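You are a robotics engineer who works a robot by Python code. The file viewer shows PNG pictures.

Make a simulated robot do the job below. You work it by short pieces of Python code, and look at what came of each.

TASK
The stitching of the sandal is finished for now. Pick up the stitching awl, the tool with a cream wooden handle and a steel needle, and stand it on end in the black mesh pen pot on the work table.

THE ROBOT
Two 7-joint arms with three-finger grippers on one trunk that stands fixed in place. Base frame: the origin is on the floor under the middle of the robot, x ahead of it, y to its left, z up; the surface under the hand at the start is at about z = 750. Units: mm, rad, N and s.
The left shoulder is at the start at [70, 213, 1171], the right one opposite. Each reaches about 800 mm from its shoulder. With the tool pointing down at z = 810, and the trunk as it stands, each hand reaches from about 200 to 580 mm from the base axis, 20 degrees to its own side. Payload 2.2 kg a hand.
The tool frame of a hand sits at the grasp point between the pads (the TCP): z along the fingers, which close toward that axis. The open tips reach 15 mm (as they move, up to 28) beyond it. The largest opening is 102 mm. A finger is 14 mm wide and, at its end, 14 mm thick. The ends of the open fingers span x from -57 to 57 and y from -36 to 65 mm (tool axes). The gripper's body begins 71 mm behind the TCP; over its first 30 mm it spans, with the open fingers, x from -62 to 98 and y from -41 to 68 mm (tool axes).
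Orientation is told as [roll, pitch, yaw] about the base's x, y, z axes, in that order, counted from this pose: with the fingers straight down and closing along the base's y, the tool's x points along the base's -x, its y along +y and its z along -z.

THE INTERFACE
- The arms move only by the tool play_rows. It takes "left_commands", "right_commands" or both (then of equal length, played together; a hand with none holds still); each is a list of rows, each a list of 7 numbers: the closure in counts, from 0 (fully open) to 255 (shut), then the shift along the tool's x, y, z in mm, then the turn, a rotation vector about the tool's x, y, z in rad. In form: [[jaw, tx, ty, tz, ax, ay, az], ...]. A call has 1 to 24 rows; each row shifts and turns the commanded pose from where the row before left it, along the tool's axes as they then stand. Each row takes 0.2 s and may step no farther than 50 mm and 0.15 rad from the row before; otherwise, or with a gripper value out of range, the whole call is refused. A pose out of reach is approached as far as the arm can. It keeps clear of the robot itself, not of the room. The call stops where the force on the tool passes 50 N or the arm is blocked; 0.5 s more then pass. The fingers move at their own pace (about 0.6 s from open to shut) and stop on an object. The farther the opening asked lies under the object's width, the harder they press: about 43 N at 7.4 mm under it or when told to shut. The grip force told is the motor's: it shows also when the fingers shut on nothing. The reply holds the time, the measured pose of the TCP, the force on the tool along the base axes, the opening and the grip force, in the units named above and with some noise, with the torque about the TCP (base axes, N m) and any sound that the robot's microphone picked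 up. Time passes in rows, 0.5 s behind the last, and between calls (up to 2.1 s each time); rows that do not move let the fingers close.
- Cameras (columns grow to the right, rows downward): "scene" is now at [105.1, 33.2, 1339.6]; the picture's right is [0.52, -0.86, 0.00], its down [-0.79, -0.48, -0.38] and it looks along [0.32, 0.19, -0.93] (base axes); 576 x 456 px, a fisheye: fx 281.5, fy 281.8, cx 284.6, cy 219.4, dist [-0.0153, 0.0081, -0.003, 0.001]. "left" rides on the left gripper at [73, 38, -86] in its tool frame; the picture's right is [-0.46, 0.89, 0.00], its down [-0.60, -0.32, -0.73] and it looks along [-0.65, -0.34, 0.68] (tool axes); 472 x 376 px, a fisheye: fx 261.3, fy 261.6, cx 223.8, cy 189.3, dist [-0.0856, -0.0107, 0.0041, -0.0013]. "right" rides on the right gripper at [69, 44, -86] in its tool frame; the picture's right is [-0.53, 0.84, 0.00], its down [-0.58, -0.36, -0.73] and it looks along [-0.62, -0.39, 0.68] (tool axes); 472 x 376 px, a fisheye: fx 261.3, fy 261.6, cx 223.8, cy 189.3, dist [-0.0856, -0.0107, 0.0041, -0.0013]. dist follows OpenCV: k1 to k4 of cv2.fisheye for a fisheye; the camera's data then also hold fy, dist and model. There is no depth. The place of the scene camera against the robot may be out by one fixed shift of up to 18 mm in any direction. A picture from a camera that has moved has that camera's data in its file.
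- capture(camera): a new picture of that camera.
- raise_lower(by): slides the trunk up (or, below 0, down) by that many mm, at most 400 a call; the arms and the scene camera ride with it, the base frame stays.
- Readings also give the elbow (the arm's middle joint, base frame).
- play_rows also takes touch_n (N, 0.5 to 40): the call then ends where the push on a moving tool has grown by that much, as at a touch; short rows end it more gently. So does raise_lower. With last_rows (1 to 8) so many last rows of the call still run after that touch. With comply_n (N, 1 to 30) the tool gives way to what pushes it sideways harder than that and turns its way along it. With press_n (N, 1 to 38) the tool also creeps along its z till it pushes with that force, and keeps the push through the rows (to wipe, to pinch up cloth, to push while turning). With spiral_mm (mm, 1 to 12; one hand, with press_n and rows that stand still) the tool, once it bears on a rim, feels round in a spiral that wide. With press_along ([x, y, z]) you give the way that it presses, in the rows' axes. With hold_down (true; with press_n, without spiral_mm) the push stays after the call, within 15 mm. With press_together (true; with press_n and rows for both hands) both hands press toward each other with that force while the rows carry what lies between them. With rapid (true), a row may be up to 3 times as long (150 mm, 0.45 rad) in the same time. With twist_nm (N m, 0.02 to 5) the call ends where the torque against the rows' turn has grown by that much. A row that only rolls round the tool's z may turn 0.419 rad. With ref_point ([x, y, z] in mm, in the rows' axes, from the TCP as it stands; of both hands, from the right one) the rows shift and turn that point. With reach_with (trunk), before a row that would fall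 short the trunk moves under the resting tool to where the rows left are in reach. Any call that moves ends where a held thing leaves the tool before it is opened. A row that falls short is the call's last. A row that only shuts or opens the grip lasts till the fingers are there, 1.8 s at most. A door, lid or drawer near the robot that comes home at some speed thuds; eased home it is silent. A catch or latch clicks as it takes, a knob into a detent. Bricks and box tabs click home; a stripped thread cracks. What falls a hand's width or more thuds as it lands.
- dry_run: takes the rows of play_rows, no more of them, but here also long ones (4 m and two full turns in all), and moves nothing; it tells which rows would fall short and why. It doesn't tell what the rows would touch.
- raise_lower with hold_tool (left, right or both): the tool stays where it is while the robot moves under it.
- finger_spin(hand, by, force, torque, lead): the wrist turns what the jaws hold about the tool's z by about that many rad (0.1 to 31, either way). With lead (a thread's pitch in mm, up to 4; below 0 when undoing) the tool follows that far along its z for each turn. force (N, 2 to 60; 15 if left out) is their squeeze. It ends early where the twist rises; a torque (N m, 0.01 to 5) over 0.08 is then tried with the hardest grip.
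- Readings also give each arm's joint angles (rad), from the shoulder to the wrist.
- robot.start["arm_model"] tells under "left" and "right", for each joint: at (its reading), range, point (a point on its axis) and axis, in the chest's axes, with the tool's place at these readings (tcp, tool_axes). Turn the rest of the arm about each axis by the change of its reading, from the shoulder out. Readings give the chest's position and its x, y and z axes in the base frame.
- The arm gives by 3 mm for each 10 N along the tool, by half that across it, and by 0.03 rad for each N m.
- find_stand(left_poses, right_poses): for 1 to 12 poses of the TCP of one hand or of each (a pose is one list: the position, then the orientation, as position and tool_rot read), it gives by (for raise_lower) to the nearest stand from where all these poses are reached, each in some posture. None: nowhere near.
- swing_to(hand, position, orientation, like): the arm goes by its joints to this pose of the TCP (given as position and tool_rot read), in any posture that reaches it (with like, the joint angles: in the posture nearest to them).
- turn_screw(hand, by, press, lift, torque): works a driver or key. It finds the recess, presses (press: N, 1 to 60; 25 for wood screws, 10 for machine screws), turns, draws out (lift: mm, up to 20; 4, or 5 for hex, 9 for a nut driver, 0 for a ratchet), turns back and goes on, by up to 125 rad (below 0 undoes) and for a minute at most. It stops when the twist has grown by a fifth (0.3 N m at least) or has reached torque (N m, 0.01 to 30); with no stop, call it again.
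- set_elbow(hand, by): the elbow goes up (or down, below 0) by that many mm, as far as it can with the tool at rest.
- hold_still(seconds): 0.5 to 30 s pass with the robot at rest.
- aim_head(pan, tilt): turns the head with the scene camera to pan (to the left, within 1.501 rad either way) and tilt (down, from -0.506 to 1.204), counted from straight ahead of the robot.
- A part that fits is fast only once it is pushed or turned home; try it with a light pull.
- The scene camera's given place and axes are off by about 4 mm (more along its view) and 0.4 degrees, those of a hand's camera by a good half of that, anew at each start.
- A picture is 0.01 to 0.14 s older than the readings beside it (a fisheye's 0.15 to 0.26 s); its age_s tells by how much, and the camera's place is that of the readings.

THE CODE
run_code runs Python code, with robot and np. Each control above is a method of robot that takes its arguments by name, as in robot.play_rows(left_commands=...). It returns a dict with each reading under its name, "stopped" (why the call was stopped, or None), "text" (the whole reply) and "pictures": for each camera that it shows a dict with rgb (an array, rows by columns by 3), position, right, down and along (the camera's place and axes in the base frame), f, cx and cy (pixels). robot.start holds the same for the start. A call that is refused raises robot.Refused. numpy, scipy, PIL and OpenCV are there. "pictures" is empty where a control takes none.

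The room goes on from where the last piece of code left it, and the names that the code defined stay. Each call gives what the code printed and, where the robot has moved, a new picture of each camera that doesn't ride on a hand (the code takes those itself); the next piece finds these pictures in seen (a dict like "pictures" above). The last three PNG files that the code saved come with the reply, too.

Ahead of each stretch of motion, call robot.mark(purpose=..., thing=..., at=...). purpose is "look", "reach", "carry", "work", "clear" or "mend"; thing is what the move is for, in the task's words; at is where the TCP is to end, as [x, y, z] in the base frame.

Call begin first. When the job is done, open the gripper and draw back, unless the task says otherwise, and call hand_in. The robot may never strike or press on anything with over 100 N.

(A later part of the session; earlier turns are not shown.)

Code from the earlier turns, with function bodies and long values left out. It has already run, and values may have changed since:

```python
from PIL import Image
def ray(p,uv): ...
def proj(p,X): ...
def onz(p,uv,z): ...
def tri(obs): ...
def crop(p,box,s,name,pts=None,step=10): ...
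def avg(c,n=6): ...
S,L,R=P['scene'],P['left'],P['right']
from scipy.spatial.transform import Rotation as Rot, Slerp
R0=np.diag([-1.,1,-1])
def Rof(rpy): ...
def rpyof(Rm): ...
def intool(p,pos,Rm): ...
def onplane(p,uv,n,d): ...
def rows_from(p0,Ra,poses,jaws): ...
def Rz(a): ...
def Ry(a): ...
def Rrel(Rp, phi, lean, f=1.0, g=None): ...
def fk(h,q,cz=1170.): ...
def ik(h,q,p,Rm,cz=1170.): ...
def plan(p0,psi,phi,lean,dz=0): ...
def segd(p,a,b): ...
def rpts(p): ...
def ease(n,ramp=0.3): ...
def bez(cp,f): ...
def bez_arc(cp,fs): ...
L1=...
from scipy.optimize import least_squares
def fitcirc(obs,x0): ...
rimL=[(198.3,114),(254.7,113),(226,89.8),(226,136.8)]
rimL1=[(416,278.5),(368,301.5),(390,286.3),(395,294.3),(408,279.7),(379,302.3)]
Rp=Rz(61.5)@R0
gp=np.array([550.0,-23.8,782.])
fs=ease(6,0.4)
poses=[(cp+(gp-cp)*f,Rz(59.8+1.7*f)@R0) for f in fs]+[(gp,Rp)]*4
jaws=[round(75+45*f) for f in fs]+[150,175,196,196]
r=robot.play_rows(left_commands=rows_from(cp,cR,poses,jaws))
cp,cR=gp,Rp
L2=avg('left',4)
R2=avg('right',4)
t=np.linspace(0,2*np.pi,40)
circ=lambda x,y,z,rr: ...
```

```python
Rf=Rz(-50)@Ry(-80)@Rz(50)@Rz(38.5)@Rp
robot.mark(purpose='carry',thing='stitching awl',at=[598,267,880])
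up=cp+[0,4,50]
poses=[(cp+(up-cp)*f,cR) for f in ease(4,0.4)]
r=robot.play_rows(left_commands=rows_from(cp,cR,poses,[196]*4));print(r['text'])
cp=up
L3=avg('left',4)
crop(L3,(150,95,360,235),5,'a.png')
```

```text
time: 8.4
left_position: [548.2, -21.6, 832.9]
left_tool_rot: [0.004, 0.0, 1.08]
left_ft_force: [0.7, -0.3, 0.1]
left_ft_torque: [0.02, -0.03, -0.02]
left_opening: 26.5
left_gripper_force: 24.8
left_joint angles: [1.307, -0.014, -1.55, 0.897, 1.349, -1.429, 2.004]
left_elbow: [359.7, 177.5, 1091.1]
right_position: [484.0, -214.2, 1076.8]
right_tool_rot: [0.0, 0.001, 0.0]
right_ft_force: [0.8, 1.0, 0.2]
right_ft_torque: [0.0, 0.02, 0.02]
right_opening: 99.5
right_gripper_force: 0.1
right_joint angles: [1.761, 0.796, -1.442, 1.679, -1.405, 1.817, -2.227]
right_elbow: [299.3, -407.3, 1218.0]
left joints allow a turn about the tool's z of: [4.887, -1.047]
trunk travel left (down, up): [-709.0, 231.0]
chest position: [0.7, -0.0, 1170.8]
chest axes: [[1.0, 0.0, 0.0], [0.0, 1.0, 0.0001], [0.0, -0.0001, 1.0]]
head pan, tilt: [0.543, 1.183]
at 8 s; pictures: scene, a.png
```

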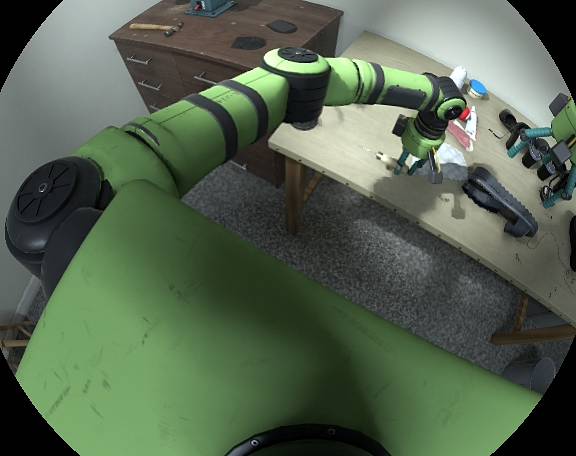

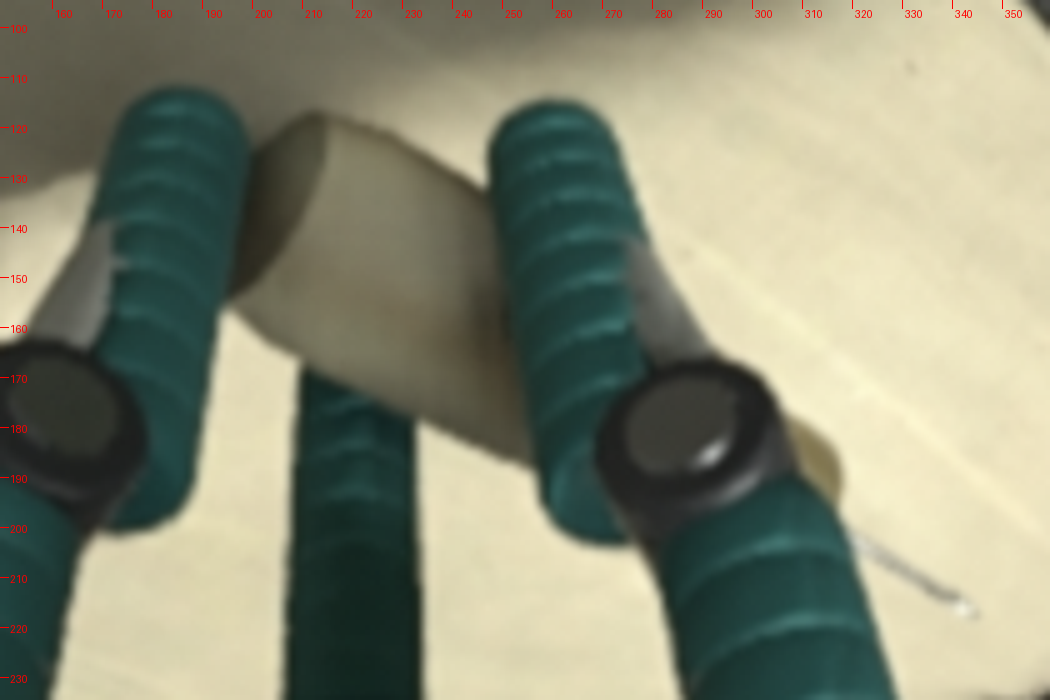

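```python
Rg=Rof([0.003,0,1.08]);pg=np.array([549,-26.7,784.3])
tipT=Rg.T@(np.array([549.5,92,762])-pg);buttT=Rg.T@(np.array([549.3,-39.8,764])-pg)
print(tipT,buttT)
cp=np.array([548.4,-21.5,832.8]);cR=Rg
phi=-50;dv=np.array([np.cos(np.radians(phi)),np.sin(np.radians(phi)),0])
Rf=Rz(phi)@Ry(-79)@Rz(-phi)@Rz(phi+90)@Rz(61.9)@R0
a=Rf@(buttT-tipT);print('lean',np.degrees(np.arccos(a[2]/np.linalg.norm(a))),a)
pc=np.array([594.5,271.7,0])
tipTop=pc+dv*5+[0,0,872]
top=tipTop-Rf@tipT;print('top',top)
n=17;fs=ease(n,0.25)
sl=Slerp([0,1],Rot.from_matrix([cR,Rf]))
ps=bez_arc([cp,cp+[0,40,110],top+[-15,-110,12],top],fs)
poses=[(p,sl(min(f,1)).as_matrix()) for p,f in zip(ps,fs)]
q=np.array(r['left_joint angles'])
for p,Rm in poses:
    tp=p+Rm@tipT;q,e=ik('left',q,p,Rm);pts=fk('left',q)[2]
    print(p.round(),'tip',tp.round(),'d',np.linalg.norm((tp-pc)[:2]).round(),q.round(2),round(e,3),pts[3].round(),pts[5].round())
rows=rows_from(cp,cR,poses,[196]*n);A=np.array(rows)
print(np.linalg.norm(A[:,1:4],axis=1).max(),np.linalg.norm(A[:,4:],axis=1).max())
ext=poses+[(top+[0,0,-110],Rf),(top+[0,0,-70]-dv*80,Rf)]
print(robot.dry_run(left_commands=rows_from(cp,cR,ext,[196]*len(ext)))['text'])
```

```text
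[-104.92405586   55.43854825   22.46641649] [11.41224876 -6.49985985 20.28059171]
lean 10.050082716853357 [ 14.66443817 -17.72258687 129.7926969 ]
top [597.69701213 267.08619376 992.77506245]
[548. -20. 836.] tip [548.  98. 812.] d 180.0 [ 1.31  0.01 -1.54  0.93  1.35 -1.43  2.02] 0.0 [ 362.  186. 1093.] [ 548.  -18. 1049.]
[549. -17. 845.] tip [547. 101. 817.] d 177.0 [ 1.32  0.06 -1.53  1.01  1.35 -1.41  2.06] 0.0 [ 363.  203. 1095.] [ 545.   -6. 1058.]
[549.  -9. 860.] tip [545. 106. 825.] d 173.0 [ 1.32  0.15 -1.5   1.13  1.36 -1.39  2.11] 0.0 [ 364.  229. 1098.] [ 541.   14. 1072.]
[551.   3. 879.] tip [543. 115. 834.] d 165.0 [ 1.32  0.26 -1.45  1.27  1.37 -1.35  2.16] 0.0 [ 361.  263. 1100.] [ 534.   43. 1088.]
[553.  20. 901.] tip [543. 126. 844.] d 154.0 [ 1.32  0.38 -1.4   1.4   1.38 -1.29  2.2 ] 0.0 [ 352.  300. 1101.] [ 527.   81. 1104.]
[557.  40. 920.] tip [544. 139. 853.] d 142.0 [ 1.3   0.5  -1.34  1.51  1.4  -1.23  2.22] 0.0 [ 339.  334. 1101.] [ 520.  120. 1115.]
[561.  62. 937.] tip [547. 153. 859.] d 128.0 [ 1.26  0.61 -1.28  1.59  1.42 -1.15  2.22] 0.0 [ 323.  364. 1098.] [ 512.  159. 1121.]
[565.  85. 952.] tip [550. 167. 865.] d 114.0 [ 1.22  0.72 -1.23  1.64  1.47 -1.07  2.19] 0.0 [ 304.  391. 1095.] [ 505.  198. 1123.]
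[570. 109. 965.] tip [555. 181. 869.] d 99.0 [ 1.17  0.81 -1.17  1.67  1.53 -0.98  2.14] 0.0 [ 283.  414. 1092.] [ 498.  237. 1121.]
[575. 135. 975.] tip [561. 196. 872.] d 83.0 [ 1.11  0.89 -1.1   1.68  1.62 -0.89  2.07] 0.0 [ 263.  432. 1088.] [ 492.  274. 1114.]
[580. 161. 984.] tip [567. 210. 874.] d 67.0 [ 1.03  0.96 -1.04  1.68  1.73 -0.8   1.97] 0.0 [ 242.  447. 1084.] [ 485.  309. 1104.]
[585. 188. 990.] tip [574. 225. 875.] d 51.0 [ 0.94  1.02 -0.96  1.65  1.88 -0.72  1.83] 0.0 [ 224.  457. 1078.] [ 479.  343. 1091.]
[590. 215. 993.] tip [582. 240. 875.] d 34.0 [ 0.83  1.05 -0.85  1.6   2.06 -0.67  1.66] 0.0 [ 208.  464. 1069.] [ 473.  375. 1074.]
[593. 238. 994.] tip [589. 252. 874.] d 21.0 [ 0.73  1.05 -0.75  1.56  2.2  -0.66  1.52] 0.0 [ 197.  465. 1059.] [ 469.  399. 1058.]
[596. 254. 994.] tip [594. 261. 873.] d 11.0 [ 0.65  1.04 -0.67  1.51  2.3  -0.67  1.42] 0.0 [ 190.  464. 1050.] [ 465.  415. 1045.]
[597. 264. 993.] tip [597. 266. 872.] d 6.0 [ 0.61  1.03 -0.63  1.49  2.35 -0.68  1.36] 0.0 [ 186.  463. 1044.] [ 464.  425. 1036.]
[598. 267. 993.] tip [598. 268. 872.] d 5.0 [ 0.6   1.02 -0.61  1.48  2.37 -0.68  1.34] 0.0 [ 185.  463. 1042.] [ 463.  428. 1033.]
27.935379924213635 0.1191930430696805
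every row is in reach
at 8 s; pictures: scene
```

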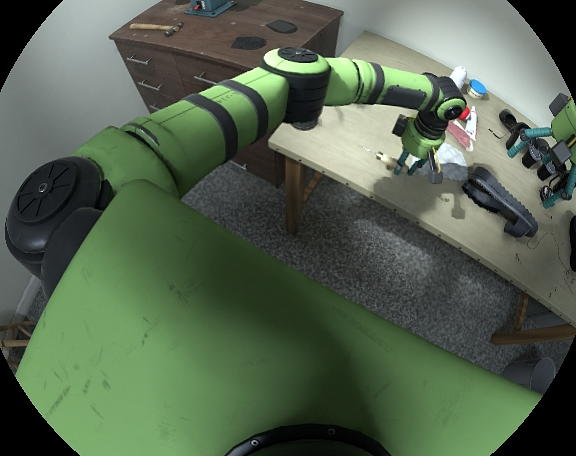

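```python
r=robot.play_rows(left_commands=rows);print(r['text'])
cp,cR=top,Rf
L4=avg('left',4);S4=avg('scene',4)
p4=np.array(r['left_position']);R4=Rof(r['left_tool_rot'])
mk=np.array([p4+R4@tipT,p4+R4@buttT])
crop(L4,(0,0,472,376),2,'a.png',step=50,pts=np.r_[proj(L4,circ(594.5,271.7,846.5,40)),proj(L4,mk)])
crop(S4,(230,0,360,140),7,'b.png',pts=np.r_[proj(S4,circ(594.5,271.7,846.5,40)),proj(S4,mk)])
```

```text
time: 12.3
left_position: [597.3, 266.3, 990.8]
left_tool_rot: [-1.178, 1.046, 1.04]
left_ft_force: [0.0, 0.5, -0.1]
left_ft_torque: [0.03, 0.02, 0.02]
left_opening: 26.5
left_gripper_force: 24.7
left_joint angles: [0.602, 1.023, -0.621, 1.468, 2.379, -0.686, 1.332]
left_elbow: [185.6, 461.9, 1043.0]
right_position: [484.0, -214.1, 1076.9]
right_tool_rot: [0.0, 0.001, 0.0]
right_ft_force: [-1.0, -0.3, 0.8]
right_ft_torque: [0.0, 0.01, 0.02]
right_opening: 99.5
right_gripper_force: 0.1
right_joint angles: [1.758, 0.796, -1.443, 1.682, -1.407, 1.815, -2.227]
right_elbow: [299.3, -407.3, 1218.0]
left joints allow a turn about the tool's z of: [4.538, -1.92]
trunk travel left (down, up): [-709.0, 231.0]
chest position: [-0.2, -0.5, 1172.2]
chest axes: [[1.0, 0.0, 0.0], [0.0, 1.0, 0.0], [0.0, 0.0, 1.0]]
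head pan, tilt: [0.543, 1.183]
at 12 s; pictures: scene, a.png, b.png
```

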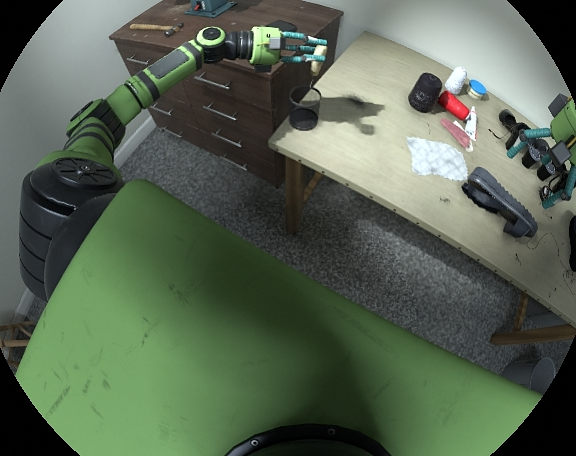

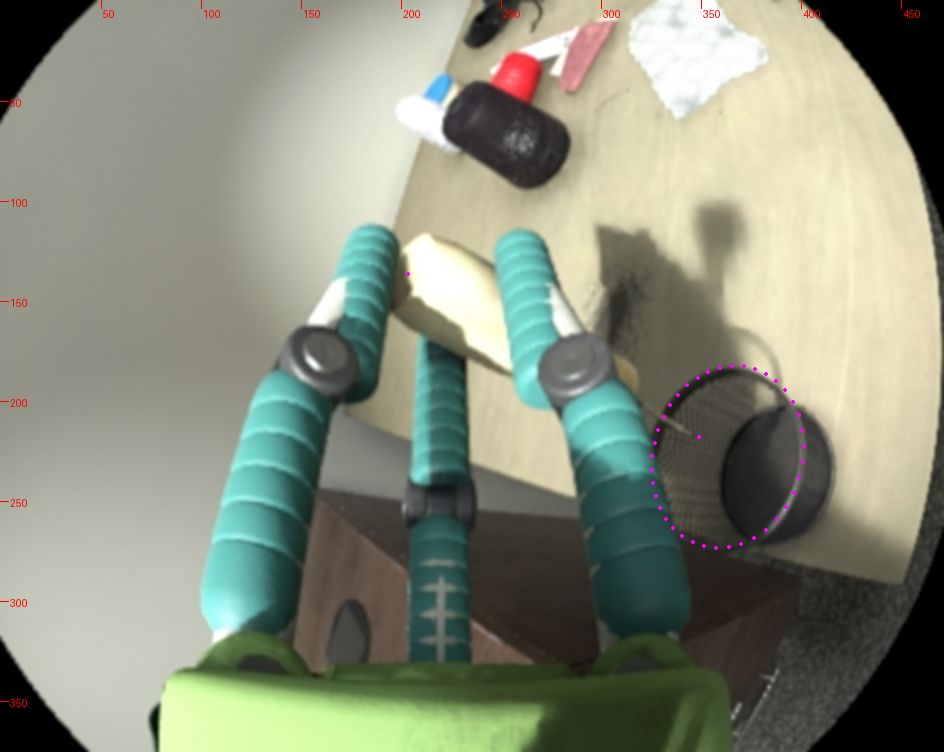

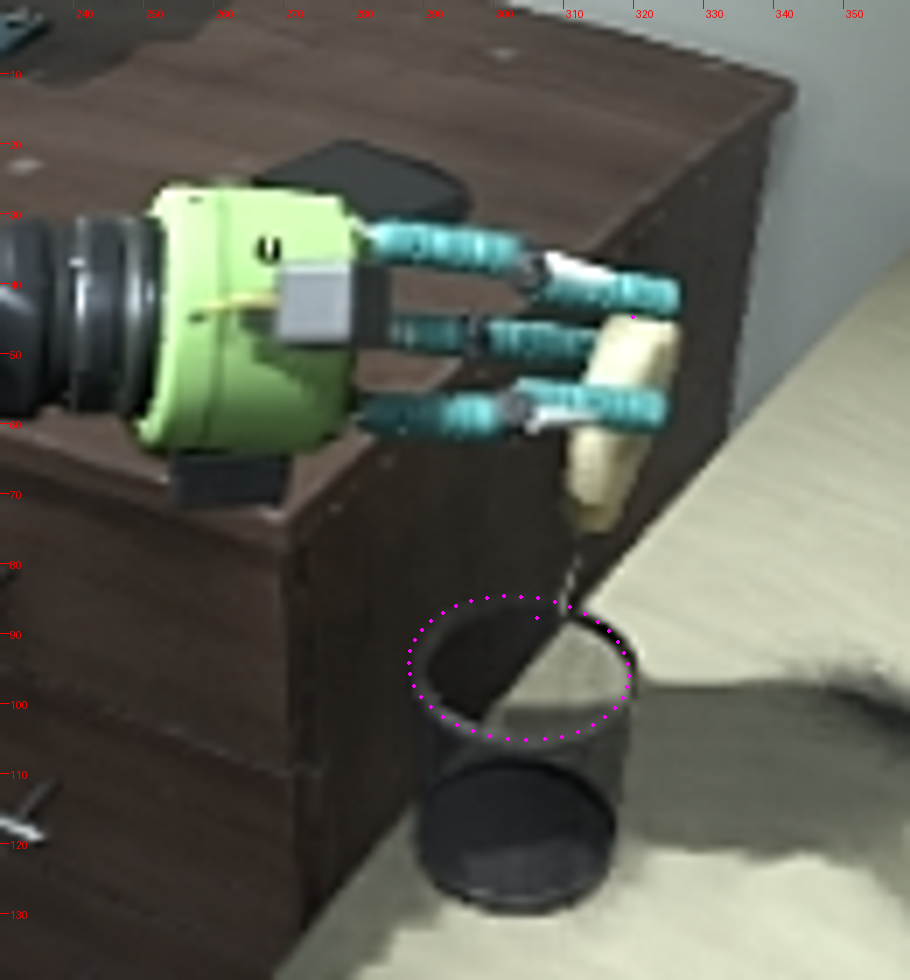

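```python
cp=np.array([597.4,266.5,991.3])
low=np.array([597.4,267.2,887.])
poses=[(cp+(low-cp)*f,cR) for f in ease(7,0.35)]
r=robot.play_rows(left_commands=rows_from(cp,cR,poses,[196]*7));print(r['left_position'],r['left_ft_force'],r['stopped'])
cp=np.array(r['left_position'])
if r['stopped'] is None and np.linalg.norm(r['left_ft_force'])<2.5:
    end=np.r_[cp[:2],876.]
    poses=[(cp+(end-cp)*f,cR) for f in (0.35,0.6,0.8,1.0)]
    r=robot.play_rows(left_commands=rows_from(cp,cR,poses,[196]*4),touch_n=1.5)
print(r['text'])
L5=avg('left',4);S5=avg('scene',4)
crop(L5,(0,0,472,376),2,'a.png',step=50,pts=proj(L5,circ(594.5,271.7,846.5,40)))
crop(S5,(230,40,360,150),8,'b.png')
```

```text
[600.6, 268.9, 888.2] [-0.6, 0.4, -1.0] None
time: 15.6
left_position: [600.8, 267.4, 879.7]
left_tool_rot: [-1.178, 1.046, 1.04]
left_ft_force: [-0.7, -0.2, 0.5]
left_ft_torque: [-0.01, -0.01, 0.0]
left_opening: 26.5
left_gripper_force: 24.7
left_joint angles: [0.483, 0.799, -0.543, 1.168, 2.395, -0.812, 1.016]
left_elbow: [195.6, 421.4, 988.9]
right_position: [483.9, -214.1, 1076.8]
right_tool_rot: [0.0, 0.001, 0.0]
right_ft_force: [0.0, 0.4, 0.4]
right_ft_torque: [-0.03, 0.0, -0.01]
right_opening: 99.5
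right_gripper_force: 0.1
right_joint angles: [1.758, 0.796, -1.443, 1.682, -1.407, 1.815, -2.227]
right_elbow: [296.3, -408.1, 1219.8]
left joints allow a turn about the tool's z of: [4.189, -2.094]
trunk travel left (down, up): [-709.0, 231.0]
chest position: [-0.2, -0.6, 1172.2]
chest axes: [[1.0, 0.0, 0.0], [0.0, 1.0, 0.0001], [0.0, -0.0001, 1.0]]
head pan, tilt: [0.543, 1.183]
stopped in row 4 (left hand): the force on the tool changed by as much as was asked; the commanded pose now lies on the row's line, as far along as the tool got
at 16 s; pictures: scene, a.png, b.png
```

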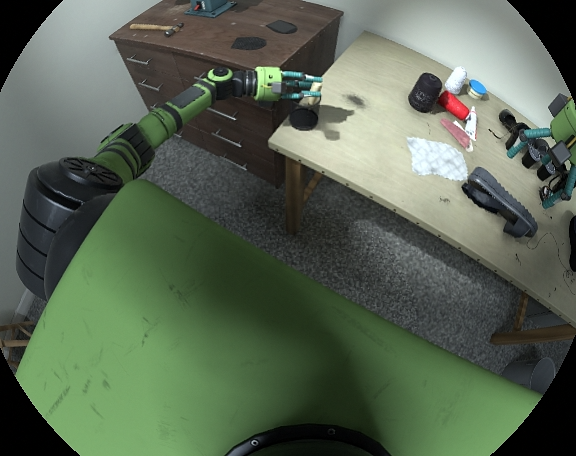

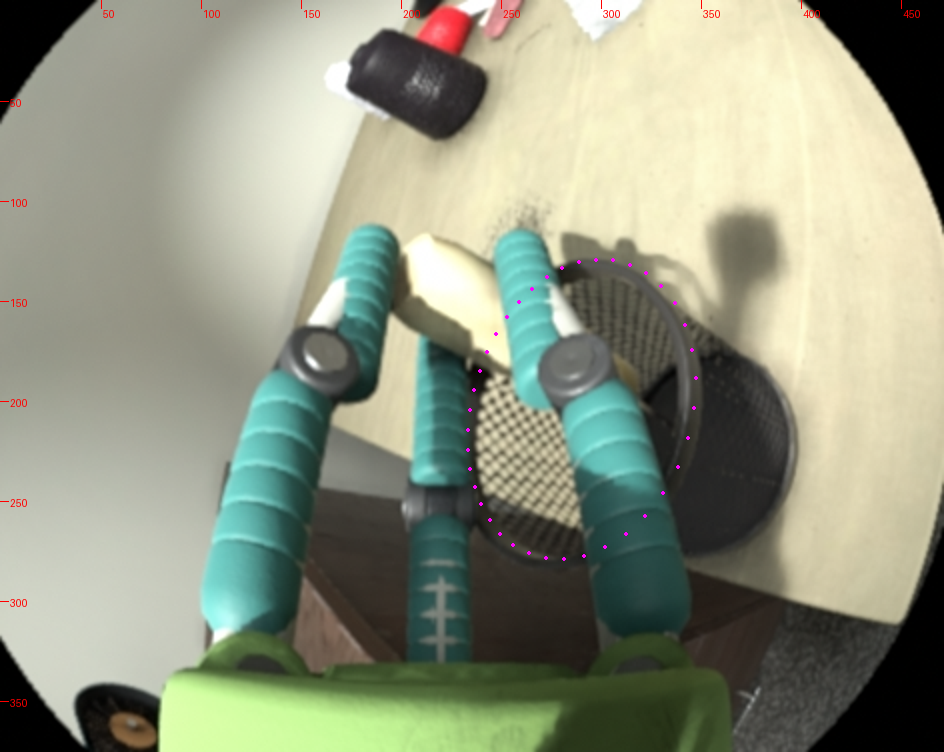

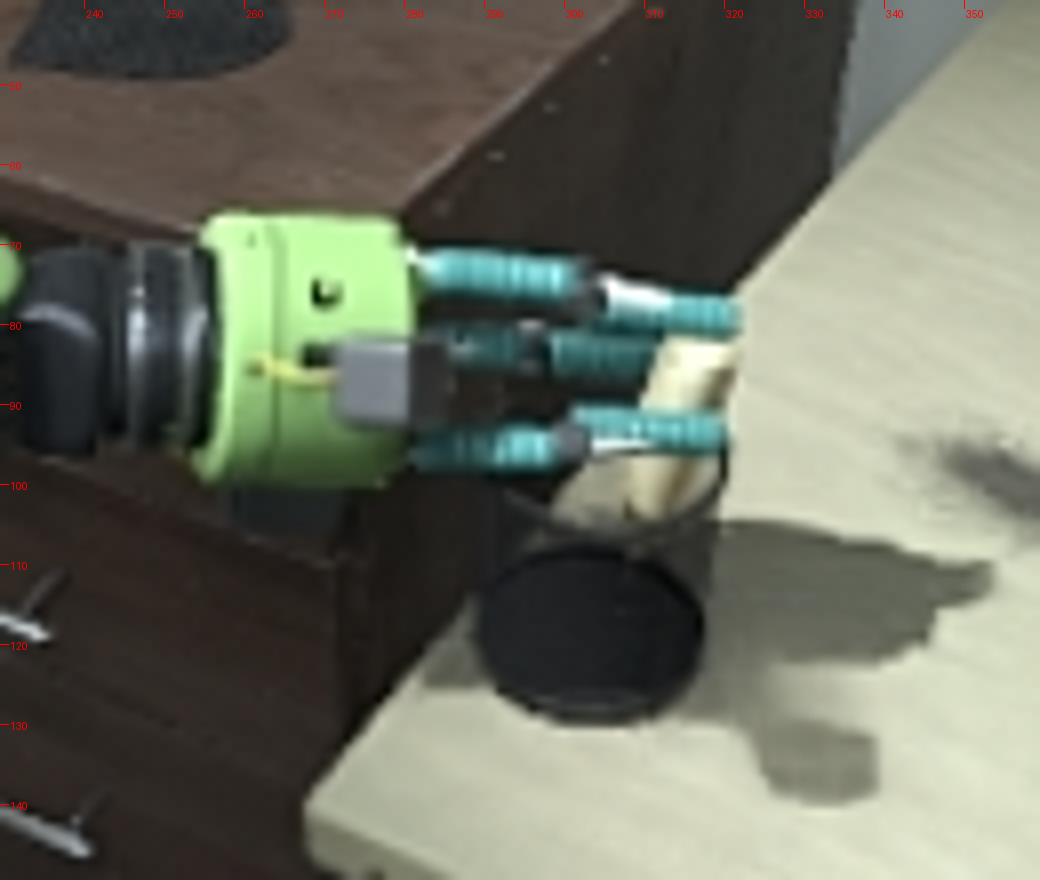

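```python
cp=np.array(r['left_position'])
end=cp-dv*95+[0,0,70]
robot.mark(purpose='clear',thing='stitching awl',at=[float(x) for x in end])
fs=ease(8,0.4)
ps=bez_arc([cp,cp-dv*55+[0,0,20],end],fs)
poses=[(cp,cR)]*3+[(p,cR) for p in ps]
jaws=[172,152,152]+[152,152,152,152,130,90,45,0]
r=robot.play_rows(left_commands=rows_from(cp,cR,poses,jaws));print(r['text'])
L6=avg('left',4);S6=avg('scene',4)
crop(L6,(0,0,472,376),2,'a.png',step=50,pts=proj(L6,circ(594.5,271.7,846.5,40)))
crop(S6,(230,40,360,150),8,'b.png')
```

```text
time: 18.6
left_position: [538.1, 340.9, 947.0]
left_tool_rot: [-1.177, 1.049, 1.031]
left_ft_force: [-1.0, 0.4, -0.1]
left_ft_torque: [0.0, 0.0, -0.01]
left_opening: 100.0
left_gripper_force: 0.1
left_joint angles: [0.215, 1.077, -0.283, 1.417, 2.506, -0.88, 1.103]
left_elbow: [130.3, 476.8, 1032.4]
right_position: [483.9, -214.1, 1077.0]
right_tool_rot: [0.0, 0.001, 0.0]
right_ft_force: [-1.2, 0.6, 0.3]
right_ft_torque: [-0.04, 0.02, 0.01]
right_opening: 99.5
right_gripper_force: 0.1
right_joint angles: [1.759, 0.796, -1.442, 1.681, -1.407, 1.815, -2.227]
right_elbow: [296.3, -408.1, 1219.8]
left joints allow a turn about the tool's z of: [4.363, -2.094]
trunk travel left (down, up): [-709.0, 231.0]
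chest position: [-0.3, -0.5, 1171.7]
chest axes: [[1.0, 0.0, 0.0001], [0.0, 1.0, 0.0], [-0.0001, 0.0, 1.0]]
head pan, tilt: [0.543, 1.183]
at 19 s; pictures: scene, a.png, b.png
```

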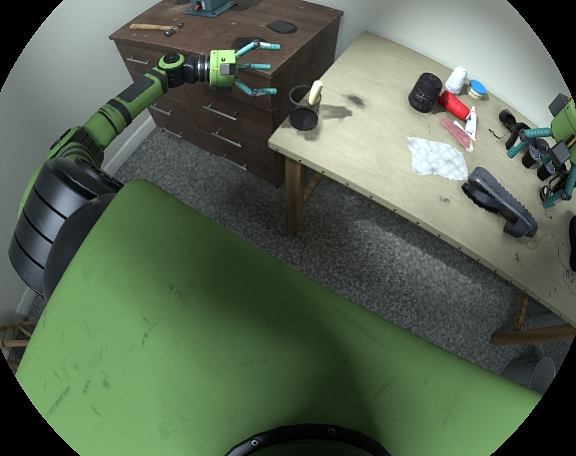

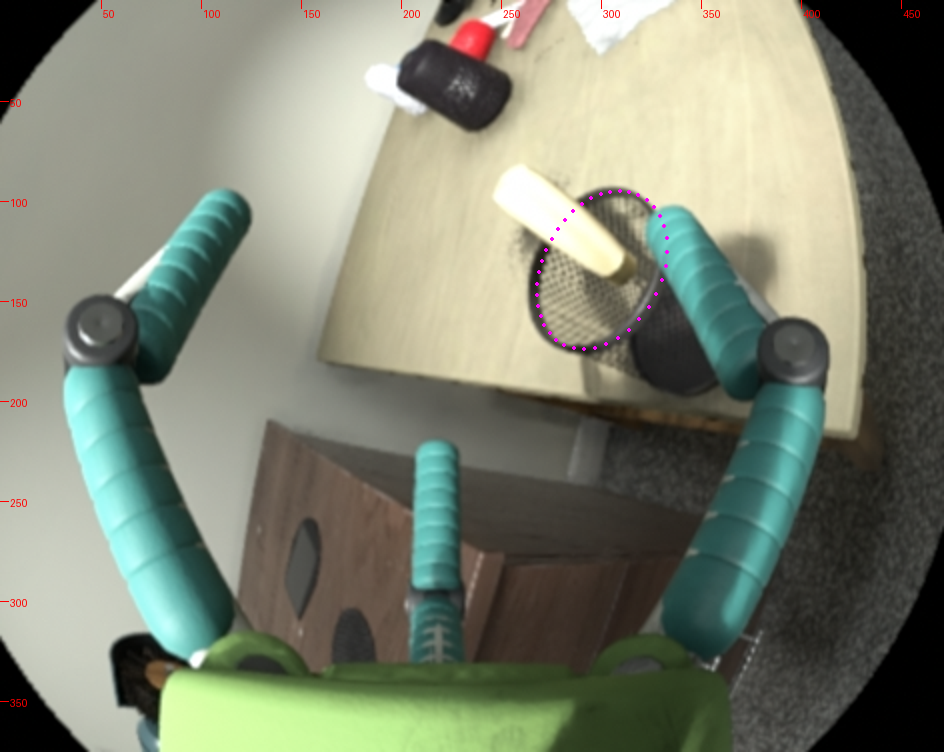

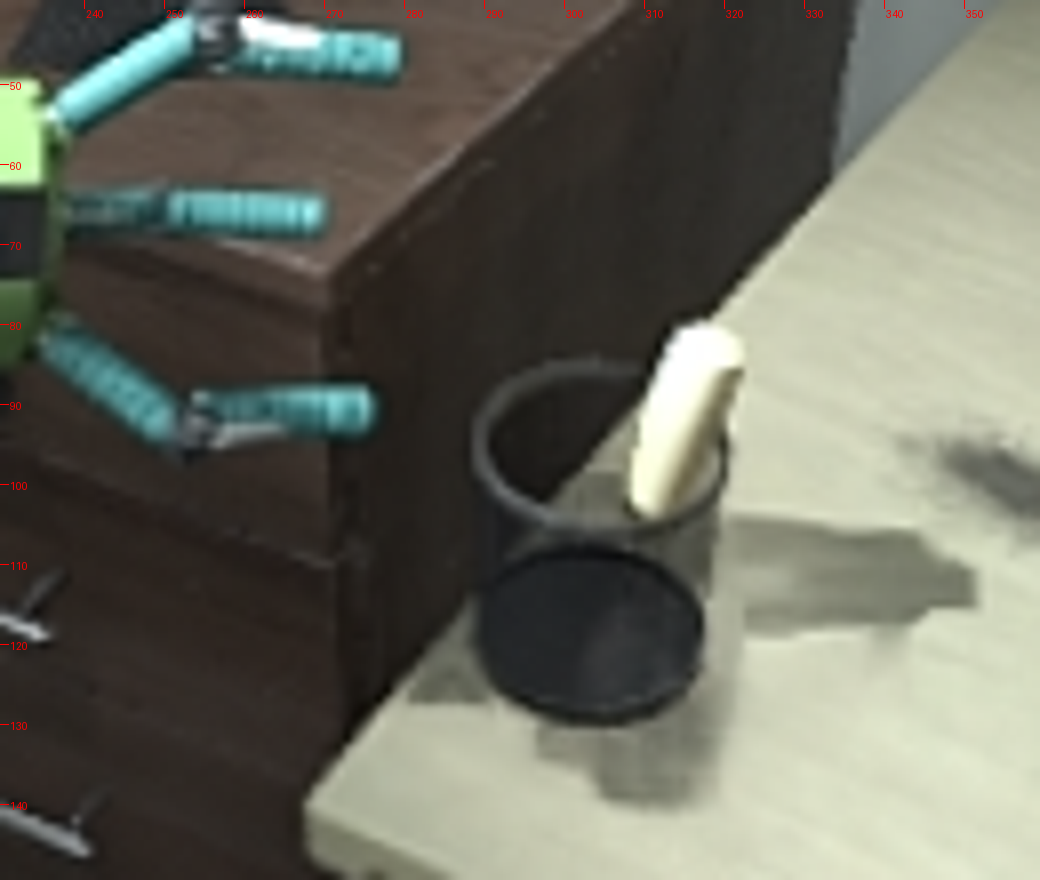

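```python
L7=avg('left',4);S7=avg('scene',4)
b,e1=tri([(L6,(254,91)),(S6,(316.3,83))]);f,e2=tri([(L6,(313,136.5)),(S6,(308.5,105))])
v=b-f;print(b,f,e1,e2,'lean',np.degrees(np.arccos(v[2]/np.linalg.norm(v))))
im=np.hstack([S['rgb'][20:280,250:576],S7['rgb'][20:280,250:576]])
Image.fromarray(im).resize((im.shape[1]*2,im.shape[0]*2),Image.LANCZOS).save('a.png')
im=np.hstack([L6['rgb'][60:220,220:400],L7['rgb'][60:220,220:400]])
Image.fromarray(im).resize((im.shape[1]*3,im.shape[0]*3),Image.LANCZOS).save('b.png')
```

```text
[609.90543049 246.99667369 890.18906804] [605.63635539 259.70620694 807.32262035] [array([3.4, 0.2]), array([ 0.3, -1.2])] [array([2. , 0.6]), array([ 0.4, -0.7])] lean 9.190514526862598
at 19 s; pictures: a.png, b.png
```

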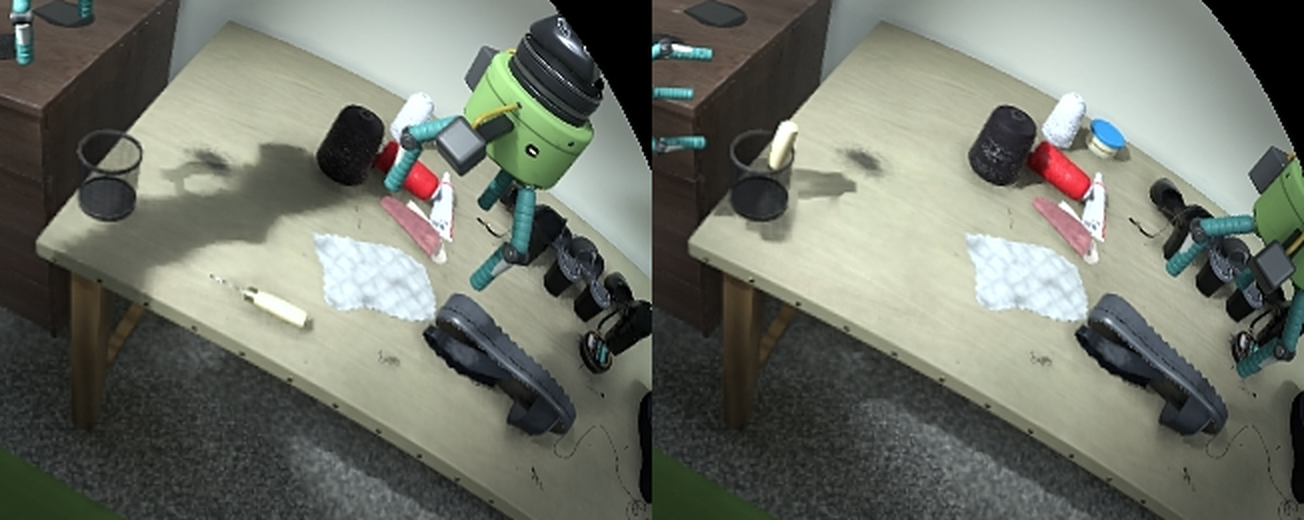

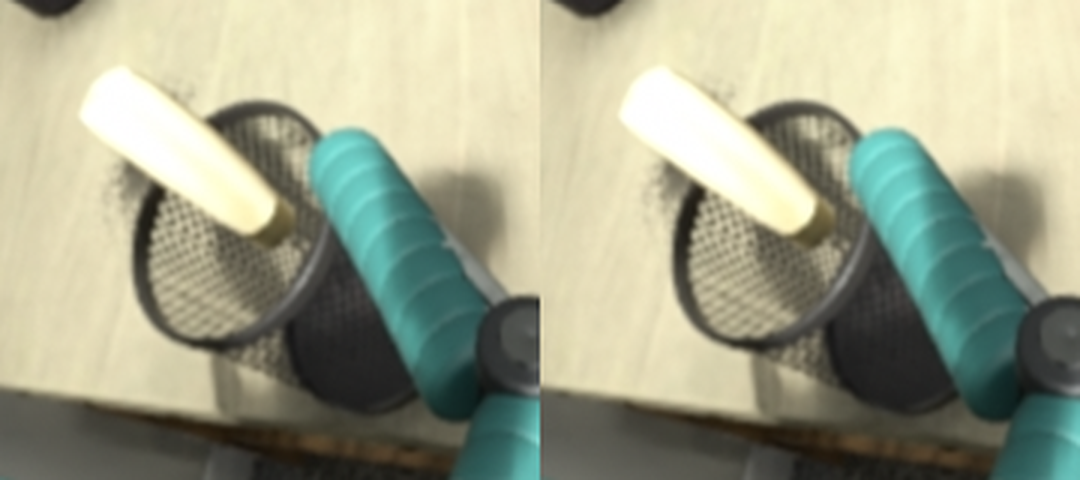

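Request:
hand_in()

```text
Handed in.
```

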